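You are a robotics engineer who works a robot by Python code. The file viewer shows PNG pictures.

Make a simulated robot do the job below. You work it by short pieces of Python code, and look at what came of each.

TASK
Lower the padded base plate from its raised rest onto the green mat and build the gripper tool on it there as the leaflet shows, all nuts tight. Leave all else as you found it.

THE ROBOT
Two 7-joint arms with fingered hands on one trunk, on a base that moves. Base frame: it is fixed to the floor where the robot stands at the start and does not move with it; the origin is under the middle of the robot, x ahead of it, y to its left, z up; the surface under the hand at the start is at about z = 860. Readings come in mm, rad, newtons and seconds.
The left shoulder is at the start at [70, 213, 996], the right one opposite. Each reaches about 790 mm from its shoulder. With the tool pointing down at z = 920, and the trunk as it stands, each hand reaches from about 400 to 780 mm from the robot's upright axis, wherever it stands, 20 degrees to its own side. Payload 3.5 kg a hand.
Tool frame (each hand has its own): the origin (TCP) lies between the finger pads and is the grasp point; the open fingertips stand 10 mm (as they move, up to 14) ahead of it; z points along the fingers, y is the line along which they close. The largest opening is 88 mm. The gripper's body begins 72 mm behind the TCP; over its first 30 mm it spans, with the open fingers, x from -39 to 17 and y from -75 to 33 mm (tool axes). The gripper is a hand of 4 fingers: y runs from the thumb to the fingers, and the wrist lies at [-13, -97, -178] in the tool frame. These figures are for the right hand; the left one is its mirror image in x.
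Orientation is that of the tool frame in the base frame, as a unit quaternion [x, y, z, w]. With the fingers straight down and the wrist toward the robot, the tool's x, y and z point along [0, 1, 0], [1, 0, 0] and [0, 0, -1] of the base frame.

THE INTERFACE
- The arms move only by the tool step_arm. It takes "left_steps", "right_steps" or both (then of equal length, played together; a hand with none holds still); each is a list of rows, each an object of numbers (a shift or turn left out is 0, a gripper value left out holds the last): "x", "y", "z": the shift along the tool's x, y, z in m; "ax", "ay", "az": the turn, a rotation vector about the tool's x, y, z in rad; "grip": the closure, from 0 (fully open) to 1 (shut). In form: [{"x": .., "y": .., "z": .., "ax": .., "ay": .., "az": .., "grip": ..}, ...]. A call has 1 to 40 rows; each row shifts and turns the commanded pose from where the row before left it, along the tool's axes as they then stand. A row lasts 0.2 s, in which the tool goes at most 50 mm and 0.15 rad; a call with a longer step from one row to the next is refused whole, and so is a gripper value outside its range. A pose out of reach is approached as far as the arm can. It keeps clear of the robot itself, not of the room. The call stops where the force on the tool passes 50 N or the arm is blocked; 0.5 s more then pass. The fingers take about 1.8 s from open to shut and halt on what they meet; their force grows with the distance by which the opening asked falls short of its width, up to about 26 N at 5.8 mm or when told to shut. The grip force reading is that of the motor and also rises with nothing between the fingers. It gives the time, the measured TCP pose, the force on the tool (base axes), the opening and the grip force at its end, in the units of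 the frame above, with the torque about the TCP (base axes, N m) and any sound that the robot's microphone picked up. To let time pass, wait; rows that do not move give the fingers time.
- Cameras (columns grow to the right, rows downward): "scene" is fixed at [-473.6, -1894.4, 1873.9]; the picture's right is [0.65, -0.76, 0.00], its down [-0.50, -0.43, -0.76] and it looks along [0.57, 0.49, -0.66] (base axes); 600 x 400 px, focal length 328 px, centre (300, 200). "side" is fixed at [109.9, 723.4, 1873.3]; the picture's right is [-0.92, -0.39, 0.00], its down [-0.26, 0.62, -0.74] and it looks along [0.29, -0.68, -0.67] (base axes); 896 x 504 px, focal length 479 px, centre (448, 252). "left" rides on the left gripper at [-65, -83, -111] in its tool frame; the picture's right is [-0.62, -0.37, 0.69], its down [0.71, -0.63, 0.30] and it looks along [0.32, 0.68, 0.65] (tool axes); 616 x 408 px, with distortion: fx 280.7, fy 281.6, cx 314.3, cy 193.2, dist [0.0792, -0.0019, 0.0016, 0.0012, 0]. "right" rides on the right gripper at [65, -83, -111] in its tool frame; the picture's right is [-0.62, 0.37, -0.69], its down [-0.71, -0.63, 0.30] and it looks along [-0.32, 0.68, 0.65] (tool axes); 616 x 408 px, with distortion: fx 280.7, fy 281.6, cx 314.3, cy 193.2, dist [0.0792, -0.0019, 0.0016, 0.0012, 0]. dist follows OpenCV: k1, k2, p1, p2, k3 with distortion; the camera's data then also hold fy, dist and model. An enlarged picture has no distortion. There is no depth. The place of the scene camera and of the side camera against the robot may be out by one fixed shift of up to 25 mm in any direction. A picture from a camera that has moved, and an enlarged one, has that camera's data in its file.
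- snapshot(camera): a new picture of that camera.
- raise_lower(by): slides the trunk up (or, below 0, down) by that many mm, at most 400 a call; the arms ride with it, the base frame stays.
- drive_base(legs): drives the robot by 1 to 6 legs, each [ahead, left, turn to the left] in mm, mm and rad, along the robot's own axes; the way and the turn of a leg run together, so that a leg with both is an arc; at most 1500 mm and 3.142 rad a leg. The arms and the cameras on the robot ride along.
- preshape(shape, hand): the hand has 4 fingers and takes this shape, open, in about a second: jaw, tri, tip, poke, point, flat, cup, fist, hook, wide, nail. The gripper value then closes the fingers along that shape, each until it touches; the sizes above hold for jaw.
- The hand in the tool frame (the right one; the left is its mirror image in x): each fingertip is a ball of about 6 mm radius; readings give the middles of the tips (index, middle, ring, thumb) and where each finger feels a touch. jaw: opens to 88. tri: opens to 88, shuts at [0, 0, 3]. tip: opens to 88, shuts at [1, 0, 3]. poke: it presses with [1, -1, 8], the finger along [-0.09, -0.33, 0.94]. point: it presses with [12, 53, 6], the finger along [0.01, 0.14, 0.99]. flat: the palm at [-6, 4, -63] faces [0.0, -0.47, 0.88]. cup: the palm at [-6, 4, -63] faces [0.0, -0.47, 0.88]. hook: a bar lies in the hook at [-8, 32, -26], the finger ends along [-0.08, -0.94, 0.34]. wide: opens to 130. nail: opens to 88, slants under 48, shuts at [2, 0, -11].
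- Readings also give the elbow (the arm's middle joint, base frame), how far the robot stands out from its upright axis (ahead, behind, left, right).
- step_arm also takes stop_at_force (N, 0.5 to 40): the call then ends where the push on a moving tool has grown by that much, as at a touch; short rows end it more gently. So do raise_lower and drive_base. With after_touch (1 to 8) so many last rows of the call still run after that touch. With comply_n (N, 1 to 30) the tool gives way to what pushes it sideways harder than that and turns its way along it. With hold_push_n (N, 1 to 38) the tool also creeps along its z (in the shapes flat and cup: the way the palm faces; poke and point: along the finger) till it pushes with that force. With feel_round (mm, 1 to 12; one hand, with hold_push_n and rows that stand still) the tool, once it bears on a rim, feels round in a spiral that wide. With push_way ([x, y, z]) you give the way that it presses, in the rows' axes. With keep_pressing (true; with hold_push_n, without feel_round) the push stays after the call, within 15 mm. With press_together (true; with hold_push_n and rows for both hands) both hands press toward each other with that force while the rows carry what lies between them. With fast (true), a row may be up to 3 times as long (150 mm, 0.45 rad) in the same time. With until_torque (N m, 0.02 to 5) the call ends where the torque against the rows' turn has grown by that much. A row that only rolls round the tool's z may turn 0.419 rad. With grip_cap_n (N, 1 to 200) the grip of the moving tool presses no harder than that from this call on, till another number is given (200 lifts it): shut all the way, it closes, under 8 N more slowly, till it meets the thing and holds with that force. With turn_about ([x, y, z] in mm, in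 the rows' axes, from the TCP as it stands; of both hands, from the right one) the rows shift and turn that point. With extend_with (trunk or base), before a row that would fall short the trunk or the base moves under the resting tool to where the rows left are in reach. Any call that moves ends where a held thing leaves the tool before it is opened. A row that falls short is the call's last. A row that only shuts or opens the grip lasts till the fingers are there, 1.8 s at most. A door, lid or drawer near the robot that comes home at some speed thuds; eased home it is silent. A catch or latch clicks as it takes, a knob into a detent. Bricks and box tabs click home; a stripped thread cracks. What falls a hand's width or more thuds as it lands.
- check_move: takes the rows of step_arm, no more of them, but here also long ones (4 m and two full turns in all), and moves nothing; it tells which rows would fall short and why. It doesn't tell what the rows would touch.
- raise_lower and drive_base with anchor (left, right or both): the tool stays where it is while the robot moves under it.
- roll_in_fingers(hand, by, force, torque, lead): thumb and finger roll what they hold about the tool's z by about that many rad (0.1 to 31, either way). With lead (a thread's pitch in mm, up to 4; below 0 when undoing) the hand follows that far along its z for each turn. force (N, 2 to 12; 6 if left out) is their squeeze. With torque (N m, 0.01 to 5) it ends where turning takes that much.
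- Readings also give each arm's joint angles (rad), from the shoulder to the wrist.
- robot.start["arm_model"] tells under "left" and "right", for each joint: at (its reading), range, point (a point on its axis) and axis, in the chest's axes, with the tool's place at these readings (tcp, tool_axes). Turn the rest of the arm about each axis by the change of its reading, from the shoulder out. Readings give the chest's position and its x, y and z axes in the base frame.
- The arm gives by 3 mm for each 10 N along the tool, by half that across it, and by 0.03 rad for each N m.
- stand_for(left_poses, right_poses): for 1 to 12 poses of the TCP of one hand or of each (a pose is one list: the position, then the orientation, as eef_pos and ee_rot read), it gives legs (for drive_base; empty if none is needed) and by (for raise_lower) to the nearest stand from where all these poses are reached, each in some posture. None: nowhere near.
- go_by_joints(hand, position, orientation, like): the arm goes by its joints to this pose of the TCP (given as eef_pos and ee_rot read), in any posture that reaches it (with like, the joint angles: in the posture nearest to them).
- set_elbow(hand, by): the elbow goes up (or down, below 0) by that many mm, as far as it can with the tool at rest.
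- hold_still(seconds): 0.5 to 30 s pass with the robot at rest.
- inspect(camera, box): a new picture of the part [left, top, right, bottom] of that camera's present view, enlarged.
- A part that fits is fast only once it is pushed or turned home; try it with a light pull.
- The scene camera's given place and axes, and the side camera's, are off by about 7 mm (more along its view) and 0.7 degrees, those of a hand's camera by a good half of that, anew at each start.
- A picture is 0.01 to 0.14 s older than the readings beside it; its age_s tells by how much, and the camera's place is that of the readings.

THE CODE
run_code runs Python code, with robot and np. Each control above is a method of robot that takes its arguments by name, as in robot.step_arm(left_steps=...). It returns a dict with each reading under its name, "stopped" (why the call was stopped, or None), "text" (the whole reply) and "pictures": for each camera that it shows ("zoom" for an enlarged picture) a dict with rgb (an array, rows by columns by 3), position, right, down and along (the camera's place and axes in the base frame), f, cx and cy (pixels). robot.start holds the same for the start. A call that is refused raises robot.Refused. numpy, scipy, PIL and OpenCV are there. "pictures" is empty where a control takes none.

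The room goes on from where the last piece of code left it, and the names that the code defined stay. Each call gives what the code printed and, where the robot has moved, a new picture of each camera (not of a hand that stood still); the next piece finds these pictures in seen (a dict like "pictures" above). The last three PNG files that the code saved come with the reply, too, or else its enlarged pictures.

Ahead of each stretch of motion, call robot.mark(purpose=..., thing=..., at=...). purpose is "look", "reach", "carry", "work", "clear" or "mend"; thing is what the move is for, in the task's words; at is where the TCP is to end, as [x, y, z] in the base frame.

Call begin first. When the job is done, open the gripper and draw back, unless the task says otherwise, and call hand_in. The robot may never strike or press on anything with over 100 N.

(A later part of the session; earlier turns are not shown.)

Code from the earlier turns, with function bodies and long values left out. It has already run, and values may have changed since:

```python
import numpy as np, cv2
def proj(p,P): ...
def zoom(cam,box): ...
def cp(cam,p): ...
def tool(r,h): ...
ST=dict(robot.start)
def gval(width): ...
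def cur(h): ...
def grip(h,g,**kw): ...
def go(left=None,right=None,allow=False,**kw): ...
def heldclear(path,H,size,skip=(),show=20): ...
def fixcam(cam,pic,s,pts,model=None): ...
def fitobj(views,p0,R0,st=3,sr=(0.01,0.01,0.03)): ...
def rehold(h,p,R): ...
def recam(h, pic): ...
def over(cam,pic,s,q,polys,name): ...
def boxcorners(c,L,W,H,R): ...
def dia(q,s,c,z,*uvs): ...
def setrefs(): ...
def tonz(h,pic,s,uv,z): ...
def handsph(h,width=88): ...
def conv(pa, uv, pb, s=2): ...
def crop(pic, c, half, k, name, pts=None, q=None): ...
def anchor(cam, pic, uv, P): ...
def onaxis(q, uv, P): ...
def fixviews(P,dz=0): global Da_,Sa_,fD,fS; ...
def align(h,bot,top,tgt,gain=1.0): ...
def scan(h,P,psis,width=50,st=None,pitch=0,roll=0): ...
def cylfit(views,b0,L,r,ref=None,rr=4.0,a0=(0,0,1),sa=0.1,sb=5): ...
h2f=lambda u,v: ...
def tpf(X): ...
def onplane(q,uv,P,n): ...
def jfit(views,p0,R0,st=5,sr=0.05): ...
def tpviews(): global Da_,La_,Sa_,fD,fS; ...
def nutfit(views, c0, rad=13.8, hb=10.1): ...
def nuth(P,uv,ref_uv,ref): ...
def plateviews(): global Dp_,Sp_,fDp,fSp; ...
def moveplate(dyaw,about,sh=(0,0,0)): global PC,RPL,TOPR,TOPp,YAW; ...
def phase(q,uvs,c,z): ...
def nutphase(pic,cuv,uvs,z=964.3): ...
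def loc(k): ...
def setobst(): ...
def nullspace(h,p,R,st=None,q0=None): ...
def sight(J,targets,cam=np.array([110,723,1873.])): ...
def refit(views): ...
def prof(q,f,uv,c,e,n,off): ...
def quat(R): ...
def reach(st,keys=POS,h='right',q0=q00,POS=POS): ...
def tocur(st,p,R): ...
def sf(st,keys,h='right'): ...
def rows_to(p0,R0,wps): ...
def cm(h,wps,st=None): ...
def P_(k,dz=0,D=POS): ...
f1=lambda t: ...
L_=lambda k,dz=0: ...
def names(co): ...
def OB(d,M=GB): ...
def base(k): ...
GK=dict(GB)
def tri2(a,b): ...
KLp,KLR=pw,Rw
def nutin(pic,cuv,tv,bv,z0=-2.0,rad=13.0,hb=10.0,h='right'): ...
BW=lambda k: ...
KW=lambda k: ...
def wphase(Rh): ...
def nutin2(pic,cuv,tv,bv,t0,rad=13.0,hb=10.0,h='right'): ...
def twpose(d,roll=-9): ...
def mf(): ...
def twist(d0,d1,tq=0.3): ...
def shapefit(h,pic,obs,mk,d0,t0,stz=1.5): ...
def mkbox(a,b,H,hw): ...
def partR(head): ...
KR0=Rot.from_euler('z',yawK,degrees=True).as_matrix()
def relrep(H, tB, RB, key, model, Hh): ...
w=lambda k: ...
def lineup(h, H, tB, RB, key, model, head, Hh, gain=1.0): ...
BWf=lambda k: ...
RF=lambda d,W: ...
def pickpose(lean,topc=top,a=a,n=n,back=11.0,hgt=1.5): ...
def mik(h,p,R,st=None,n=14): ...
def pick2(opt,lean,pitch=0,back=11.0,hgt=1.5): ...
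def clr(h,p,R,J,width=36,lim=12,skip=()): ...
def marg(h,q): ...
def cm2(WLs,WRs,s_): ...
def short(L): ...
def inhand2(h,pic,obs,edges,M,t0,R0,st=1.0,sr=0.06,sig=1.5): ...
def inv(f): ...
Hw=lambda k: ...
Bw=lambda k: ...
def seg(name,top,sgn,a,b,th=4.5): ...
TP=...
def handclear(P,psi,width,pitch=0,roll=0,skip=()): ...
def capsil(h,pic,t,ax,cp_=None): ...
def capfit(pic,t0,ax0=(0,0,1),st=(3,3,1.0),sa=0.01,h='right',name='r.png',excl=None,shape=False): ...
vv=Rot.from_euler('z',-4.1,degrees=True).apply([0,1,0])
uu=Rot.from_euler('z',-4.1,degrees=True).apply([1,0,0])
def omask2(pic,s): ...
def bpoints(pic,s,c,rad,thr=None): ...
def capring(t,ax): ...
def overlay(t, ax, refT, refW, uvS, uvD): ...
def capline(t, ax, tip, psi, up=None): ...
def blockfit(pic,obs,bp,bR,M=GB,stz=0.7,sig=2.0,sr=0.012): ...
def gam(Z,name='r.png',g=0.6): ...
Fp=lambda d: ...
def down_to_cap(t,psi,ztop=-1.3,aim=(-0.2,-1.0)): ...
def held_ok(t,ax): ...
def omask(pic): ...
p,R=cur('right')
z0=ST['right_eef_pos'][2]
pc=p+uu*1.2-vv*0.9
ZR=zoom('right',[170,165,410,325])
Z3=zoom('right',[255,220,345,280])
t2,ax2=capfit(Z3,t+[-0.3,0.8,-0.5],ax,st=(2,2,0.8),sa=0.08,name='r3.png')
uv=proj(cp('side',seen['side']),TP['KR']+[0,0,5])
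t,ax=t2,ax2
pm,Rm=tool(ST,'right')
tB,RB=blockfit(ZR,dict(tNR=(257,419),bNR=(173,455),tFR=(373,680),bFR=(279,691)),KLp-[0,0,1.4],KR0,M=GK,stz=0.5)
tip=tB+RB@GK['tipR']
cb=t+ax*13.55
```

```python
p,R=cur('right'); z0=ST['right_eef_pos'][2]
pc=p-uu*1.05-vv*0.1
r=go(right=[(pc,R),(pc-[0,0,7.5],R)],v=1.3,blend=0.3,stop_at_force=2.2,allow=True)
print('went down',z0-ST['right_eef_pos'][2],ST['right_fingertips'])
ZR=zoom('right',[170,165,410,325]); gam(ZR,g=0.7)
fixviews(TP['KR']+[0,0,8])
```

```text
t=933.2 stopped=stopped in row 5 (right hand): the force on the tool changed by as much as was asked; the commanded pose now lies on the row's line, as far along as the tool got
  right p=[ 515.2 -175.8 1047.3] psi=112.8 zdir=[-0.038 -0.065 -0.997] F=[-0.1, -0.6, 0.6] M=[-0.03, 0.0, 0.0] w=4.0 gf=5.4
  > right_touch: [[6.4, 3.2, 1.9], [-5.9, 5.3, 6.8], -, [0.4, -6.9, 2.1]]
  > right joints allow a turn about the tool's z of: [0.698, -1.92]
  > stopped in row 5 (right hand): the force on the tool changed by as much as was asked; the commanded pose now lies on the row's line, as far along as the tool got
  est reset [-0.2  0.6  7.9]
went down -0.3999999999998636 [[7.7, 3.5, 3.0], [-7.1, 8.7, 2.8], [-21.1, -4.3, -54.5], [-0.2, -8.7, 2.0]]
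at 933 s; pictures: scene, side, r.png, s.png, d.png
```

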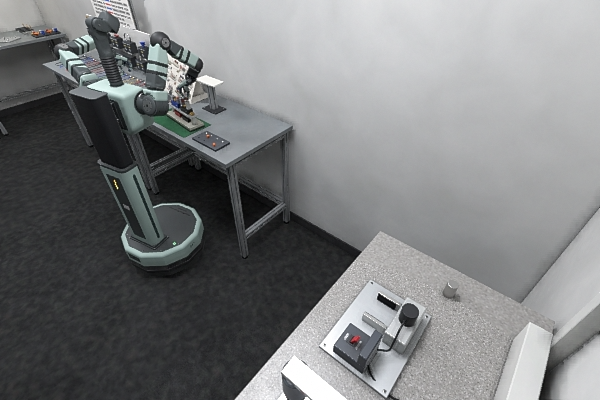

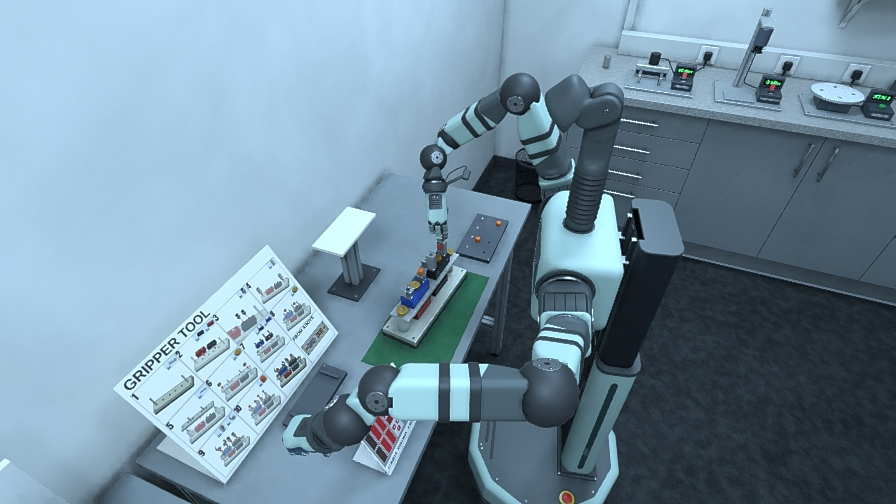

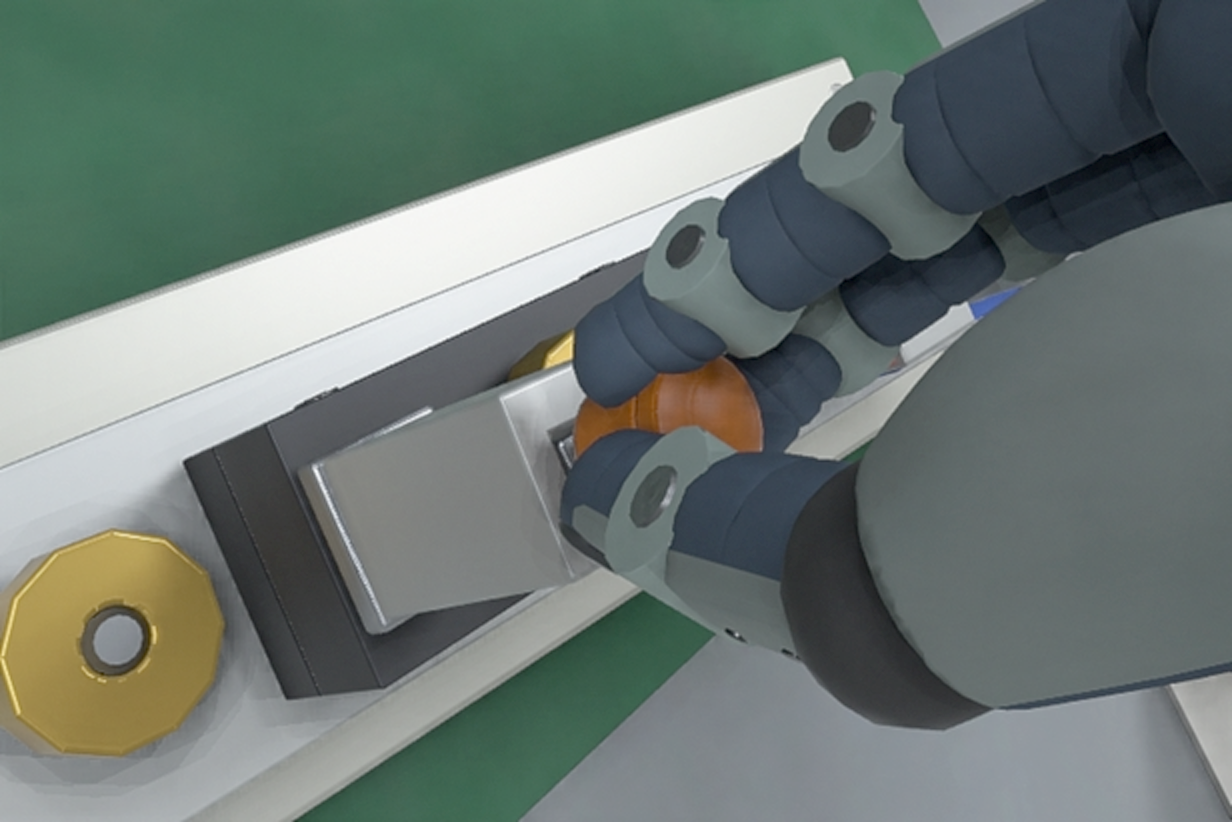

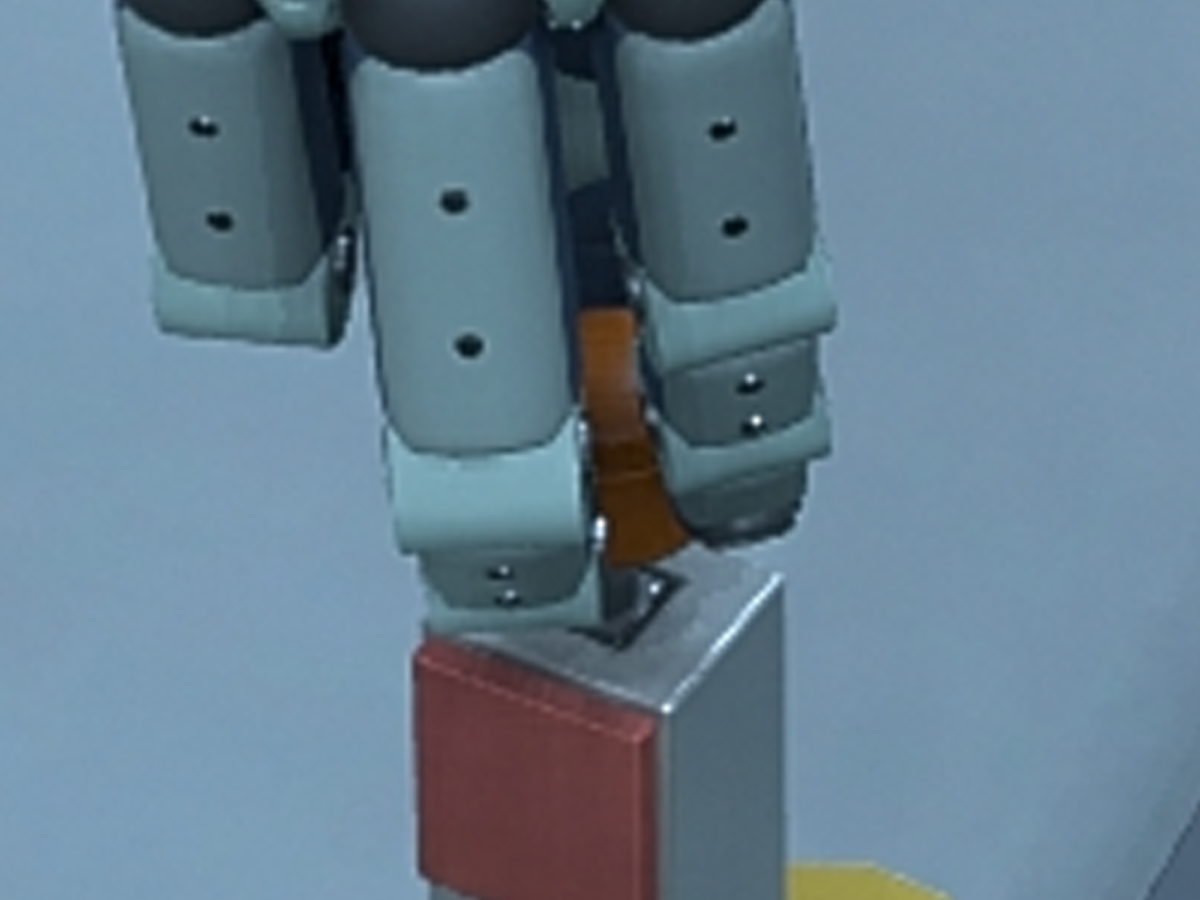

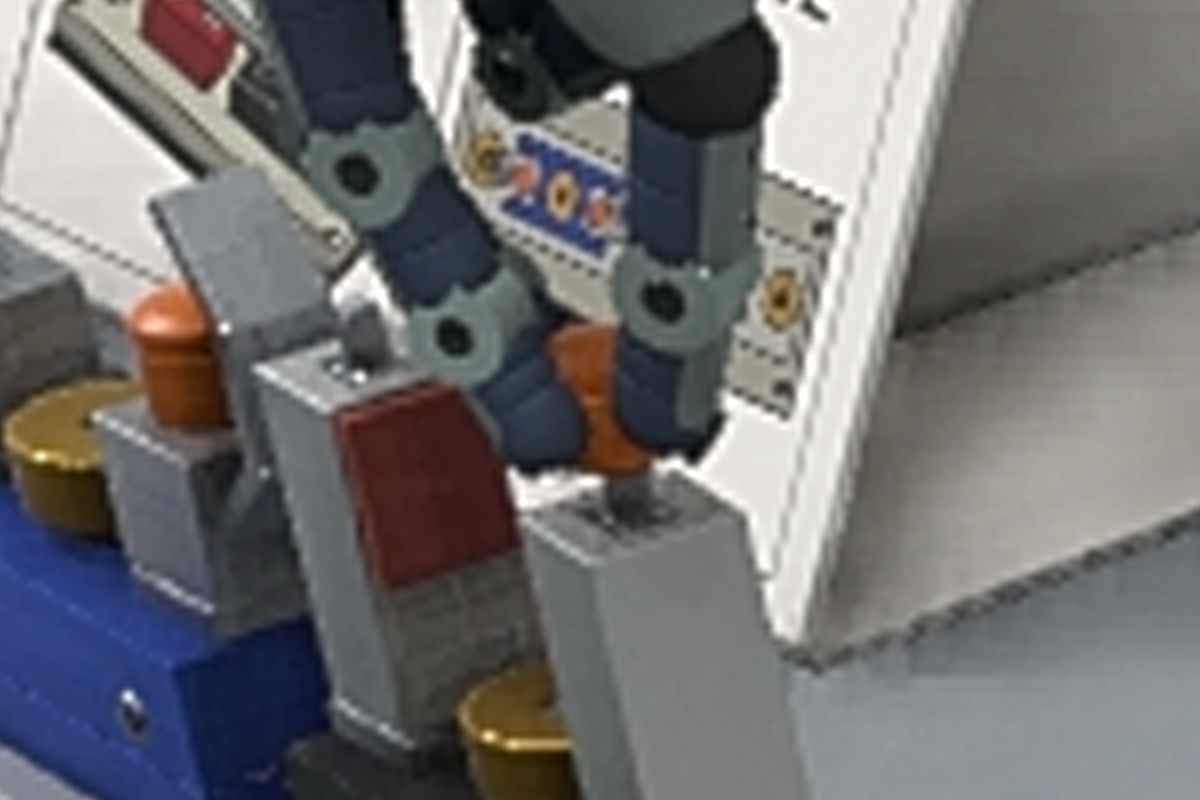

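```python
Z3=zoom('right',[255,220,345,280])
t,ax=capfit(Z3,t,ax,st=(1,1,0.5),sa=0.04,name='r3.png')
pm,Rm=tool(ST,'right')
tB,RB=blockfit(ZR,dict(tNR=(267,424),bNR=(183,461),tFR=(382,687),bFR=(288,698)),KLp-[0,0,0.6],KR0,M=GK,stz=0.3)
tip=tB+RB@GK['tipR']; cb=t+ax*13.55
print('tip (tool)',tip.round(2),'cap bottom',cb.round(2),'rel in block axes',(RB.T@(cb-tip)).round(2),'tip world',pm+Rm@tip)
overlay(t,ax,tip,pm+Rm@tip,(601,518),(621,454))
```

```text
cap top [-0.57 -0.16 -3.98] axis [-0.095  0.02   0.995] rms 1.62 sd [0.2  0.27 0.17] [0.8 1.4] 
block shift (world) [ 1.4 -1.4 -0.1] rot [-0.1 -0.  -0.3] res px [-1. -1.  0. -1.  1.  1.  0.  1.]
tip (tool) [-3.14  1.26 11.39] cap bottom [-1.85  0.1   9.51] rel in block axes [-0.57 -1.48  2.01] tip world [ 517.1707951  -174.16435718 1035.69983342]
at 933 s; pictures: r3.png, so.png, do.png
```

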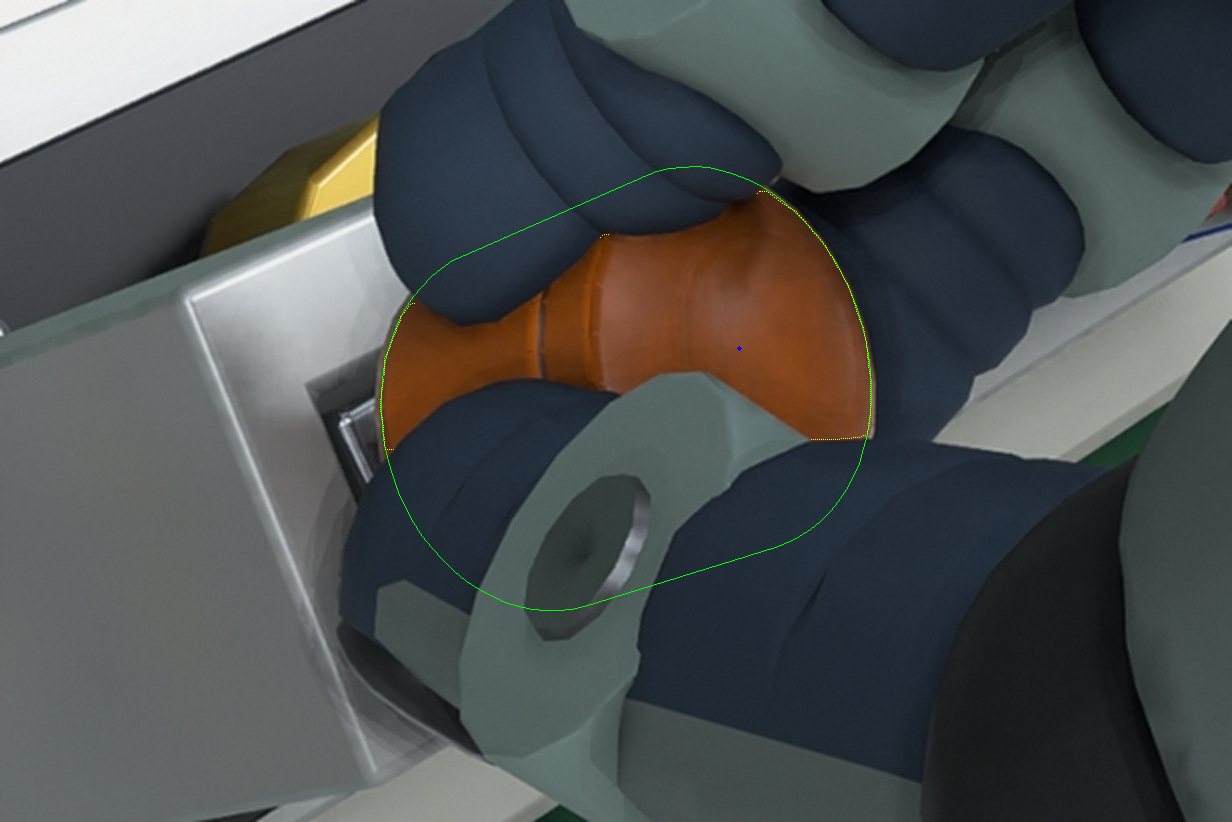

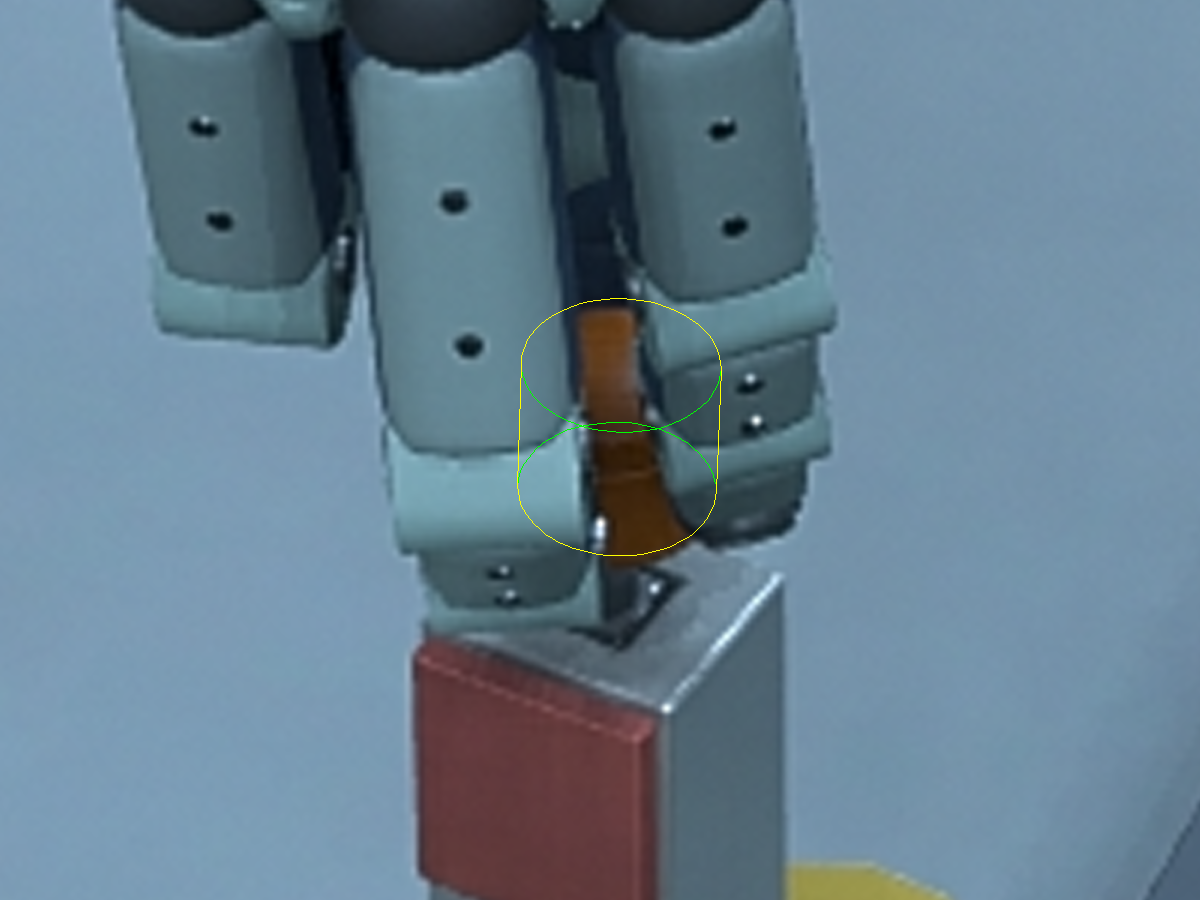

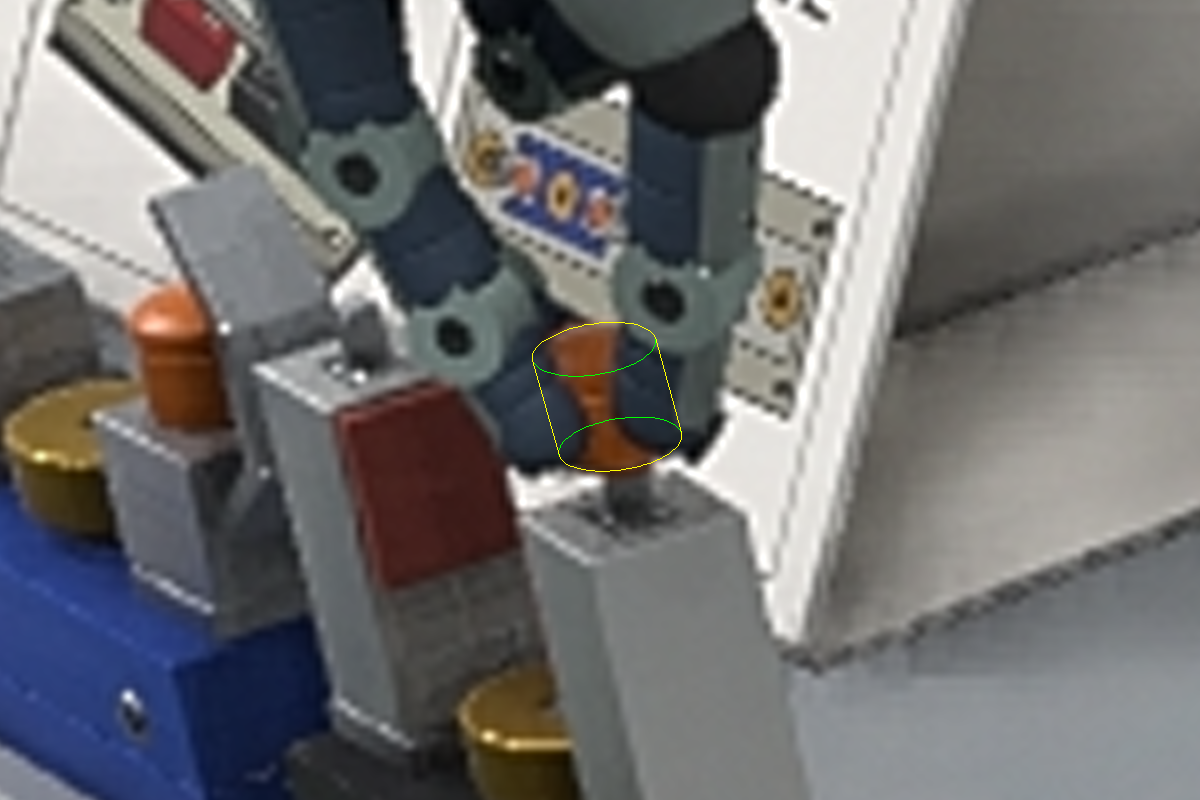

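```python
p,R=cur('right'); z0=ST['right_eef_pos'][2]
pc=p+uu*0.35+vv*0.75
r=go(right=[(pc,R),(pc-[0,0,6],R)],v=1.0,blend=0.3,stop_at_force=3.6,allow=True)
print('went down',z0-ST['right_eef_pos'][2],ST['right_fingertips'])
ZR=zoom('right',[170,165,410,325]); gam(ZR,g=0.7)
fixviews(TP['KR']+[0,0,8])
```

```text
t=935.3 stopped=None
  right p=[ 515.1 -174.1 1039.9] psi=112.8 zdir=[-0.036 -0.064 -0.997] F=[-0.3, 1.4, 0.2] M=[0.01, 0.02, -0.01] w=2.4 gf=4.9
  > right_touch: [[5.6, 2.4, 2.4], [-6.1, 7.7, 4.3], -, [-0.9, -5.8, 1.4]]
  > right joints allow a turn about the tool's z of: [0.698, -1.745]
went down 7.399999999999864 [[6.8, 2.1, 3.9], [-8.1, 9.0, 3.6], [-20.9, -3.6, -53.8], [1.3, -8.1, 2.3]]
at 935 s; pictures: scene, right, side, r.png, s.png, d.png
```

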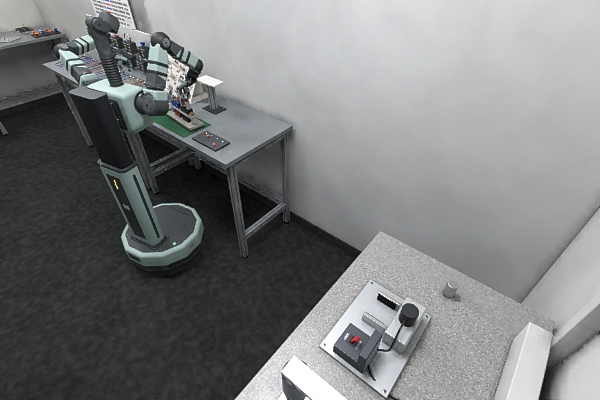

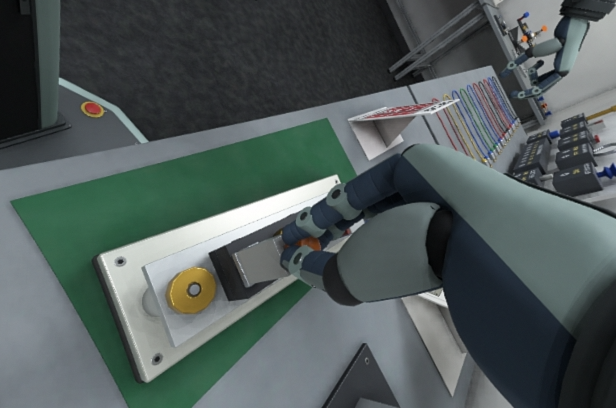

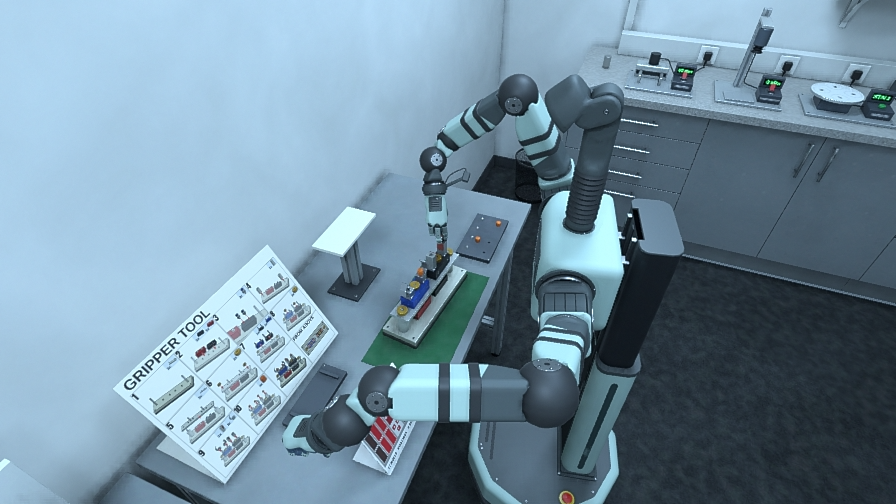

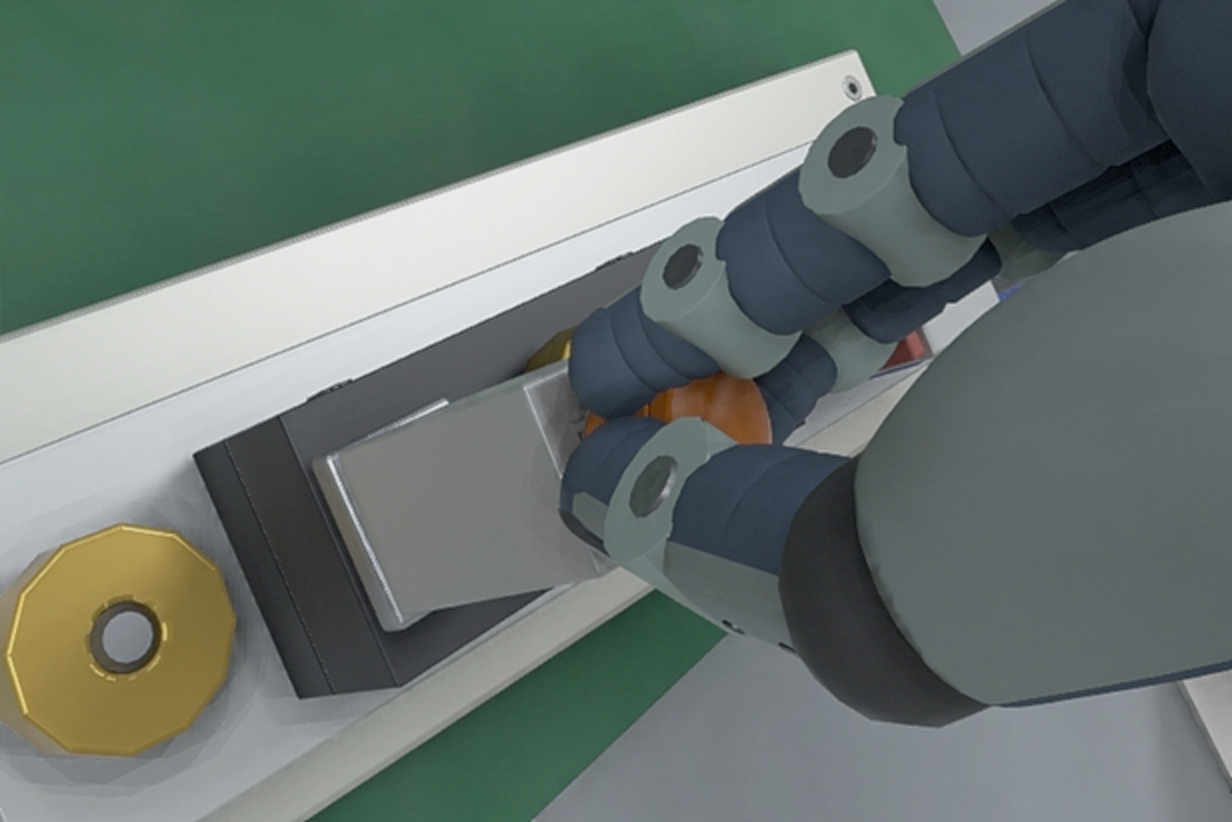

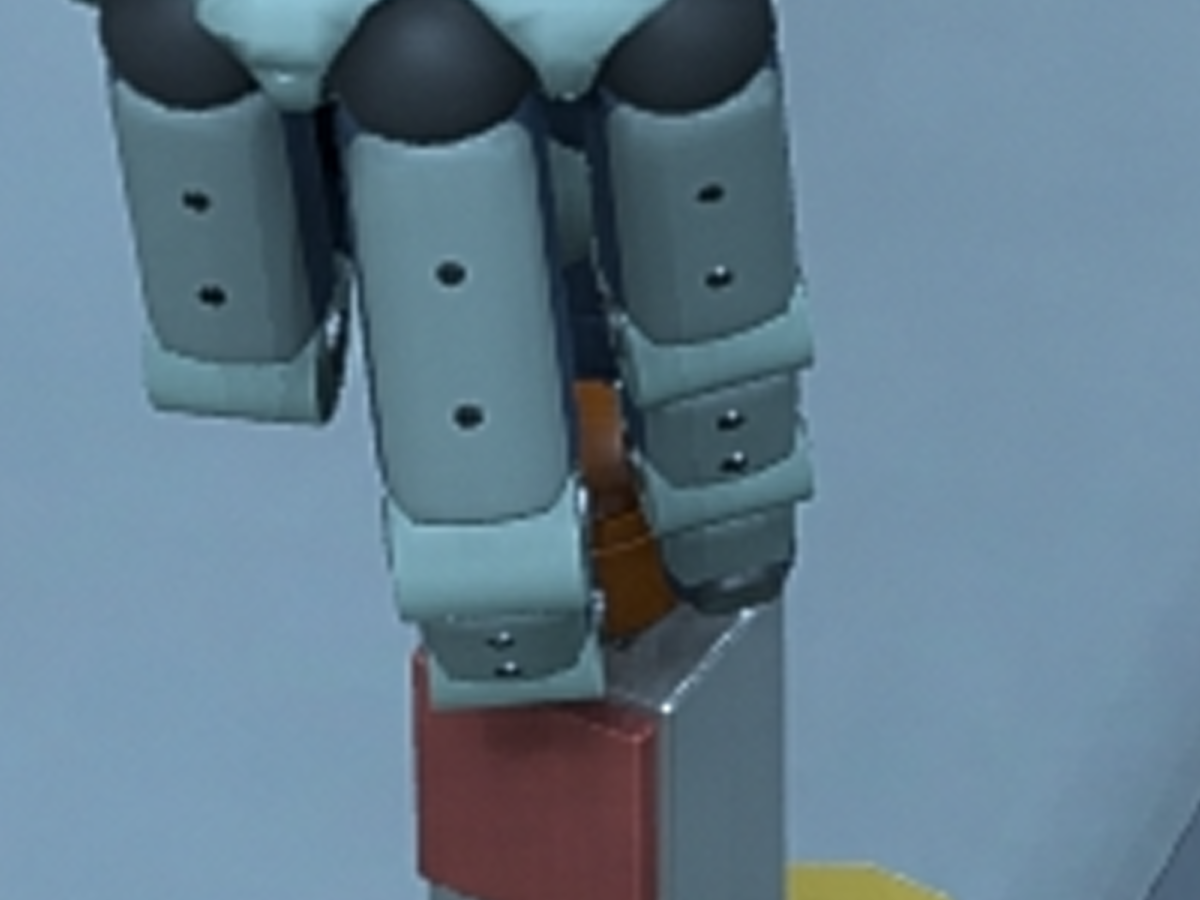

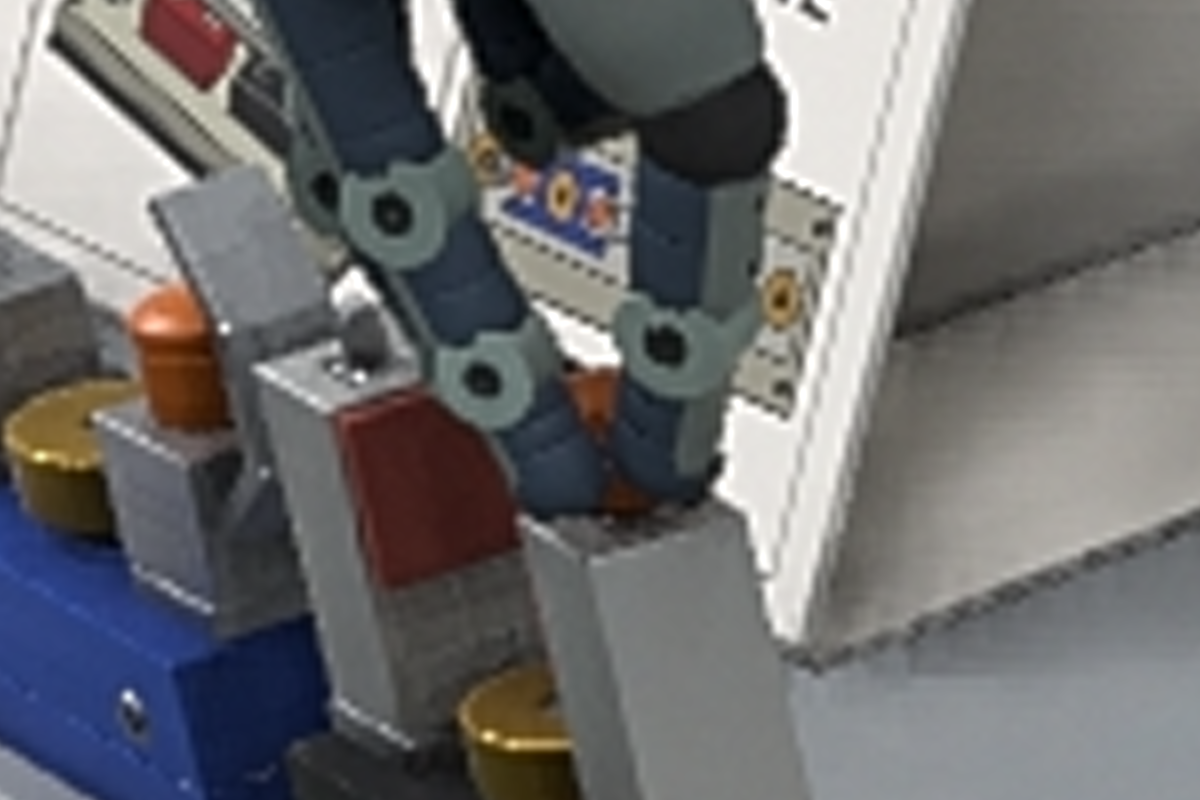

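```python
pm,Rm=tool(ST,'right'); p,R=cur('right')
tB,RB=blockfit(ZR,dict(tNR=(278,417),bNR=(192,456),tFR=(396,686),bFR=(301,697)),KLp-[0,0,0.6],KR0,M=GK,stz=0.3)
tip=tB+RB@GK['tipR']; print(tip)
cw=p+Rm@tip+[0,0,6.0]
Fp=lambda d:(cw+[0,0,d]-R@np.array([-0.3,-0.5,10.0]),R)
print(Fp(3.5)[0]-p)
robot.mark(purpose='work',thing='press the second orange cap home',at=[float(x) for x in Fp(-1)[0]])
grip('right',gval(22))
go(right=[(p+[0,0,9],R,4),Fp(4)],v=8)
ZW=zoom('right',[200,190,350,290]); gam(ZW,g=0.7); fixviews(TP['KR']+[0,0,8])
```

```text
block shift (world) [ 0.9 -1.1 -0.2] rot [-0.4 -0.5 -0.5] res px [-1. -2.  0. -3.  2.  2. -0.  2.]
[-1.40418119 -0.55956713  4.51888164]
[ 1.25715316  0.72613103 14.9046436 ]
t=937.0 stopped=None
  right p=[ 515.2 -174.6 1039.7] psi=112.8 zdir=[-0.036 -0.064 -0.997] F=[-0.4, 0.2, -0.6] M=[0.02, -0.01, -0.01] w=23.6 gf=0.1
  > left_mean force: [-0.18, -0.13, 0.15]
  > right_mean force: [-0.56, 0.22, 0.16]
  > right joints allow a turn about the tool's z of: [0.698, -1.745]
  tips [[7.2, 16.8, 2.8], [-8.1, 17.3, 2.7], [-20.9, -5.7, -47.0], [0.3, -17.0, 2.2]]
t=938.0 stopped=None
  right p=[ 516.5 -173.6 1055.6] psi=112.8 zdir=[-0.036 -0.064 -0.997] F=[-0.2, -0.4, -1.0] M=[-0.01, -0.03, 0.01] w=23.3 gf=0.1
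  > right joints allow a turn about the tool's z of: [0.698, -1.92]
at 938 s; pictures: scene, right, side, r.png, s.png, d.png
```

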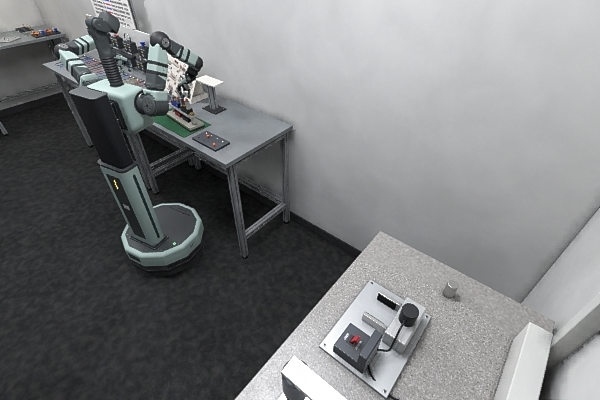

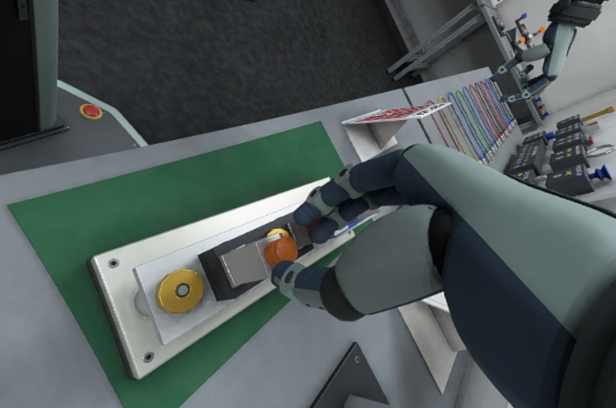

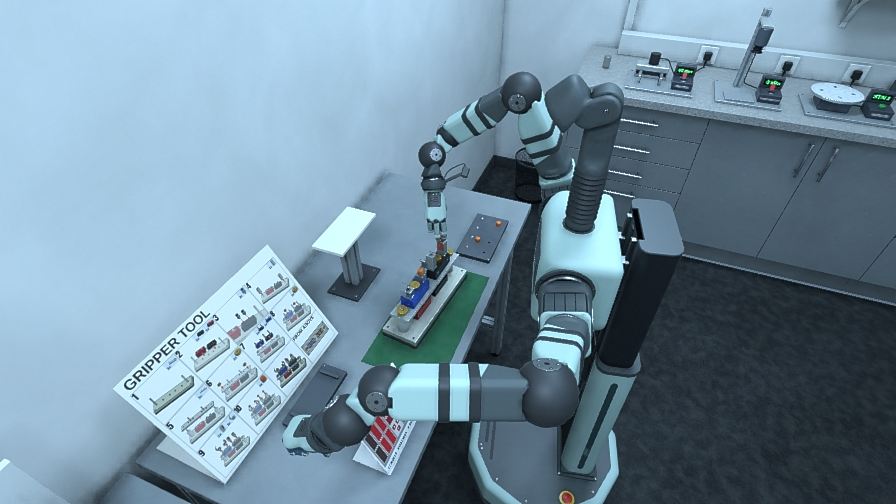

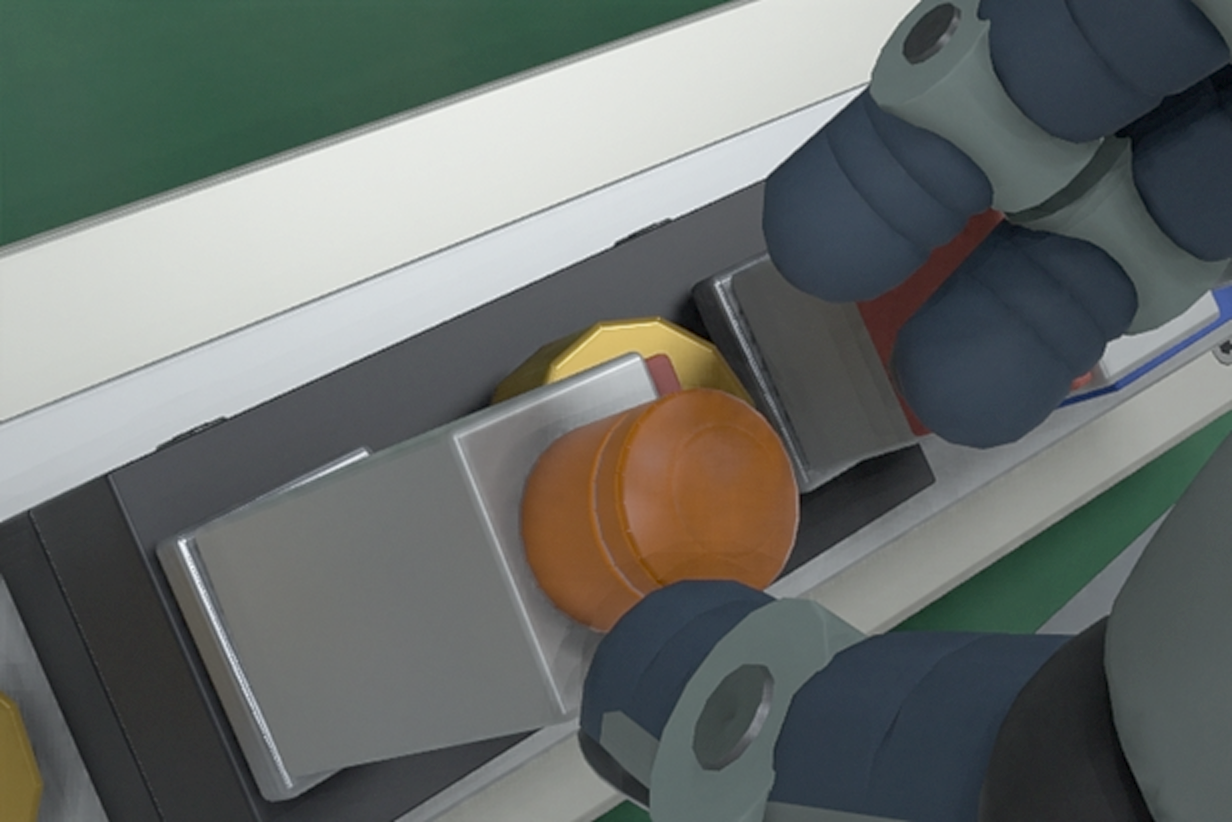

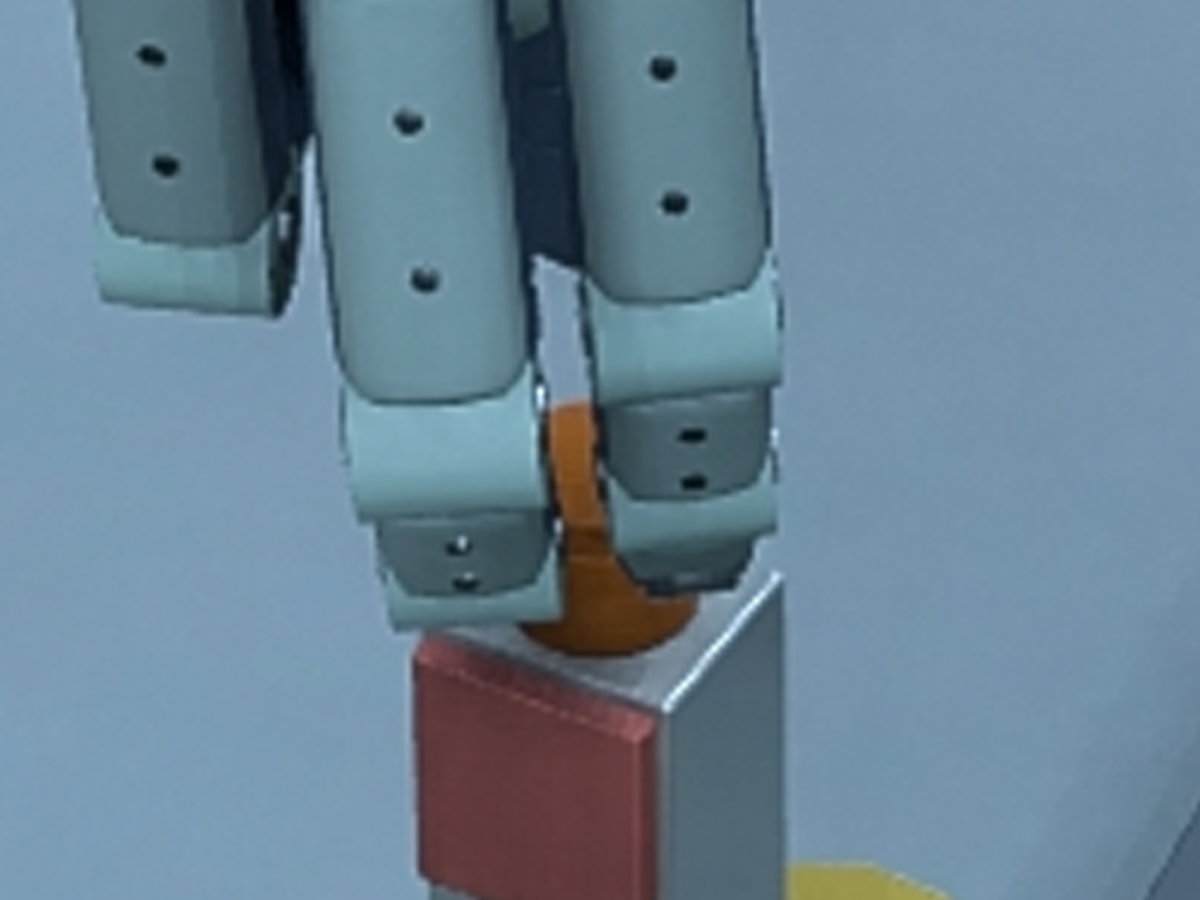

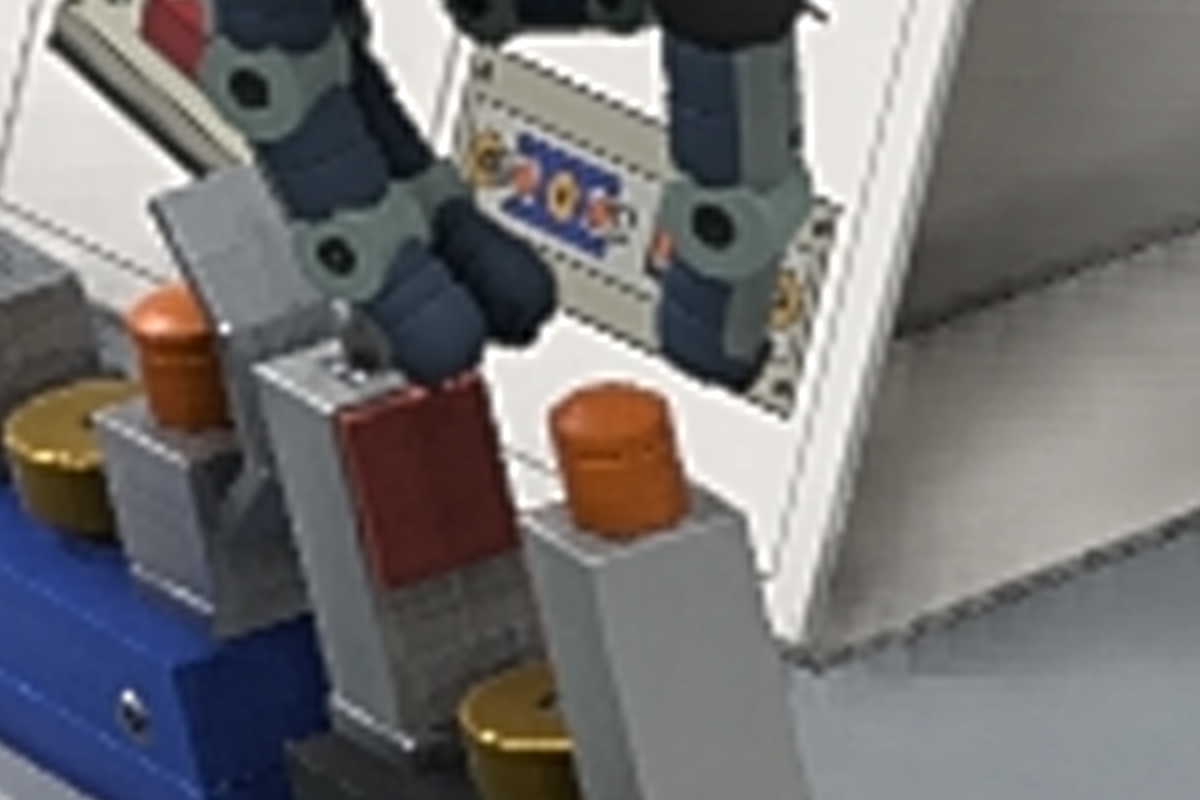

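```python
pm,Rm=tool(ST,'right')
tc,ac=capfit(ZW,(-1,-0.3,14.5),Rm.T@[0,0,-1],st=(3,3,0.7),sa=0.01,name=None)
grip('right',1.0,grip_cap_n=8)
z0=ST['right_eef_pos'][2]
r=go(right=[Fp(-9)],v=1.8,stop_at_force=11,allow=True)
print('went down',z0-ST['right_eef_pos'][2],ST['right_fingertips'])
fixviews(TP['KR']+[0,0,8])
```

```text
cap top [ 2.57 -1.74  8.65] axis [-0.076  0.002  0.997] rms 3.08 sd [0.22 0.25 0.39] [0.5 0.5] 
t=939.5 stopped=None
  right p=[ 516.2 -173.6 1055.5] psi=112.8 zdir=[-0.036 -0.064 -0.997] F=[-0.5, -0.2, 0.3] M=[0.01, -0.04, 0.01] w=0.1 gf=8.5
  > left_mean force: [-0.06, 0.06, -0.06]
  > right_mean force: [0.03, -0.15, 0.03]
  > right joints allow a turn about the tool's z of: [0.698, -1.92]
  tips [[6.5, 0.7, 3.3], [-7.8, 1.9, 3.0], [-20.9, -5.7, -47.0], [-0.2, -5.1, 2.6]]
t=941.6 stopped=stopped in row 8 (right hand): the force on the tool changed by as much as was asked; the commanded pose now lies on the row's line, as far along as the tool got
  right p=[ 514.6 -173.8 1052.4] psi=112.9 zdir=[-0.034 -0.064 -0.997] F=[0.0, 1.5, 3.6] M=[0.01, 0.0, 0.0] w=0.1 gf=7.6
  > right_touch: [-, [-4.5, -2.0, 5.7], -, -]
  > right joints allow a turn about the tool's z of: [0.698, -1.92]
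  > heard: snap
  > stopped in row 8 (right hand): the force on the tool changed by as much as was asked; the commanded pose now lies on the row's line, as far along as the tool got
  est reset [-2.3  0.6  8.7]
went down 3.099999999999909 [[8.9, 1.2, 2.8], [-7.0, 1.7, 2.8], [-20.5, -3.8, -51.3], [0.5, -4.2, 2.1]]
at 942 s; pictures: scene, right, side, s.png, d.png
```

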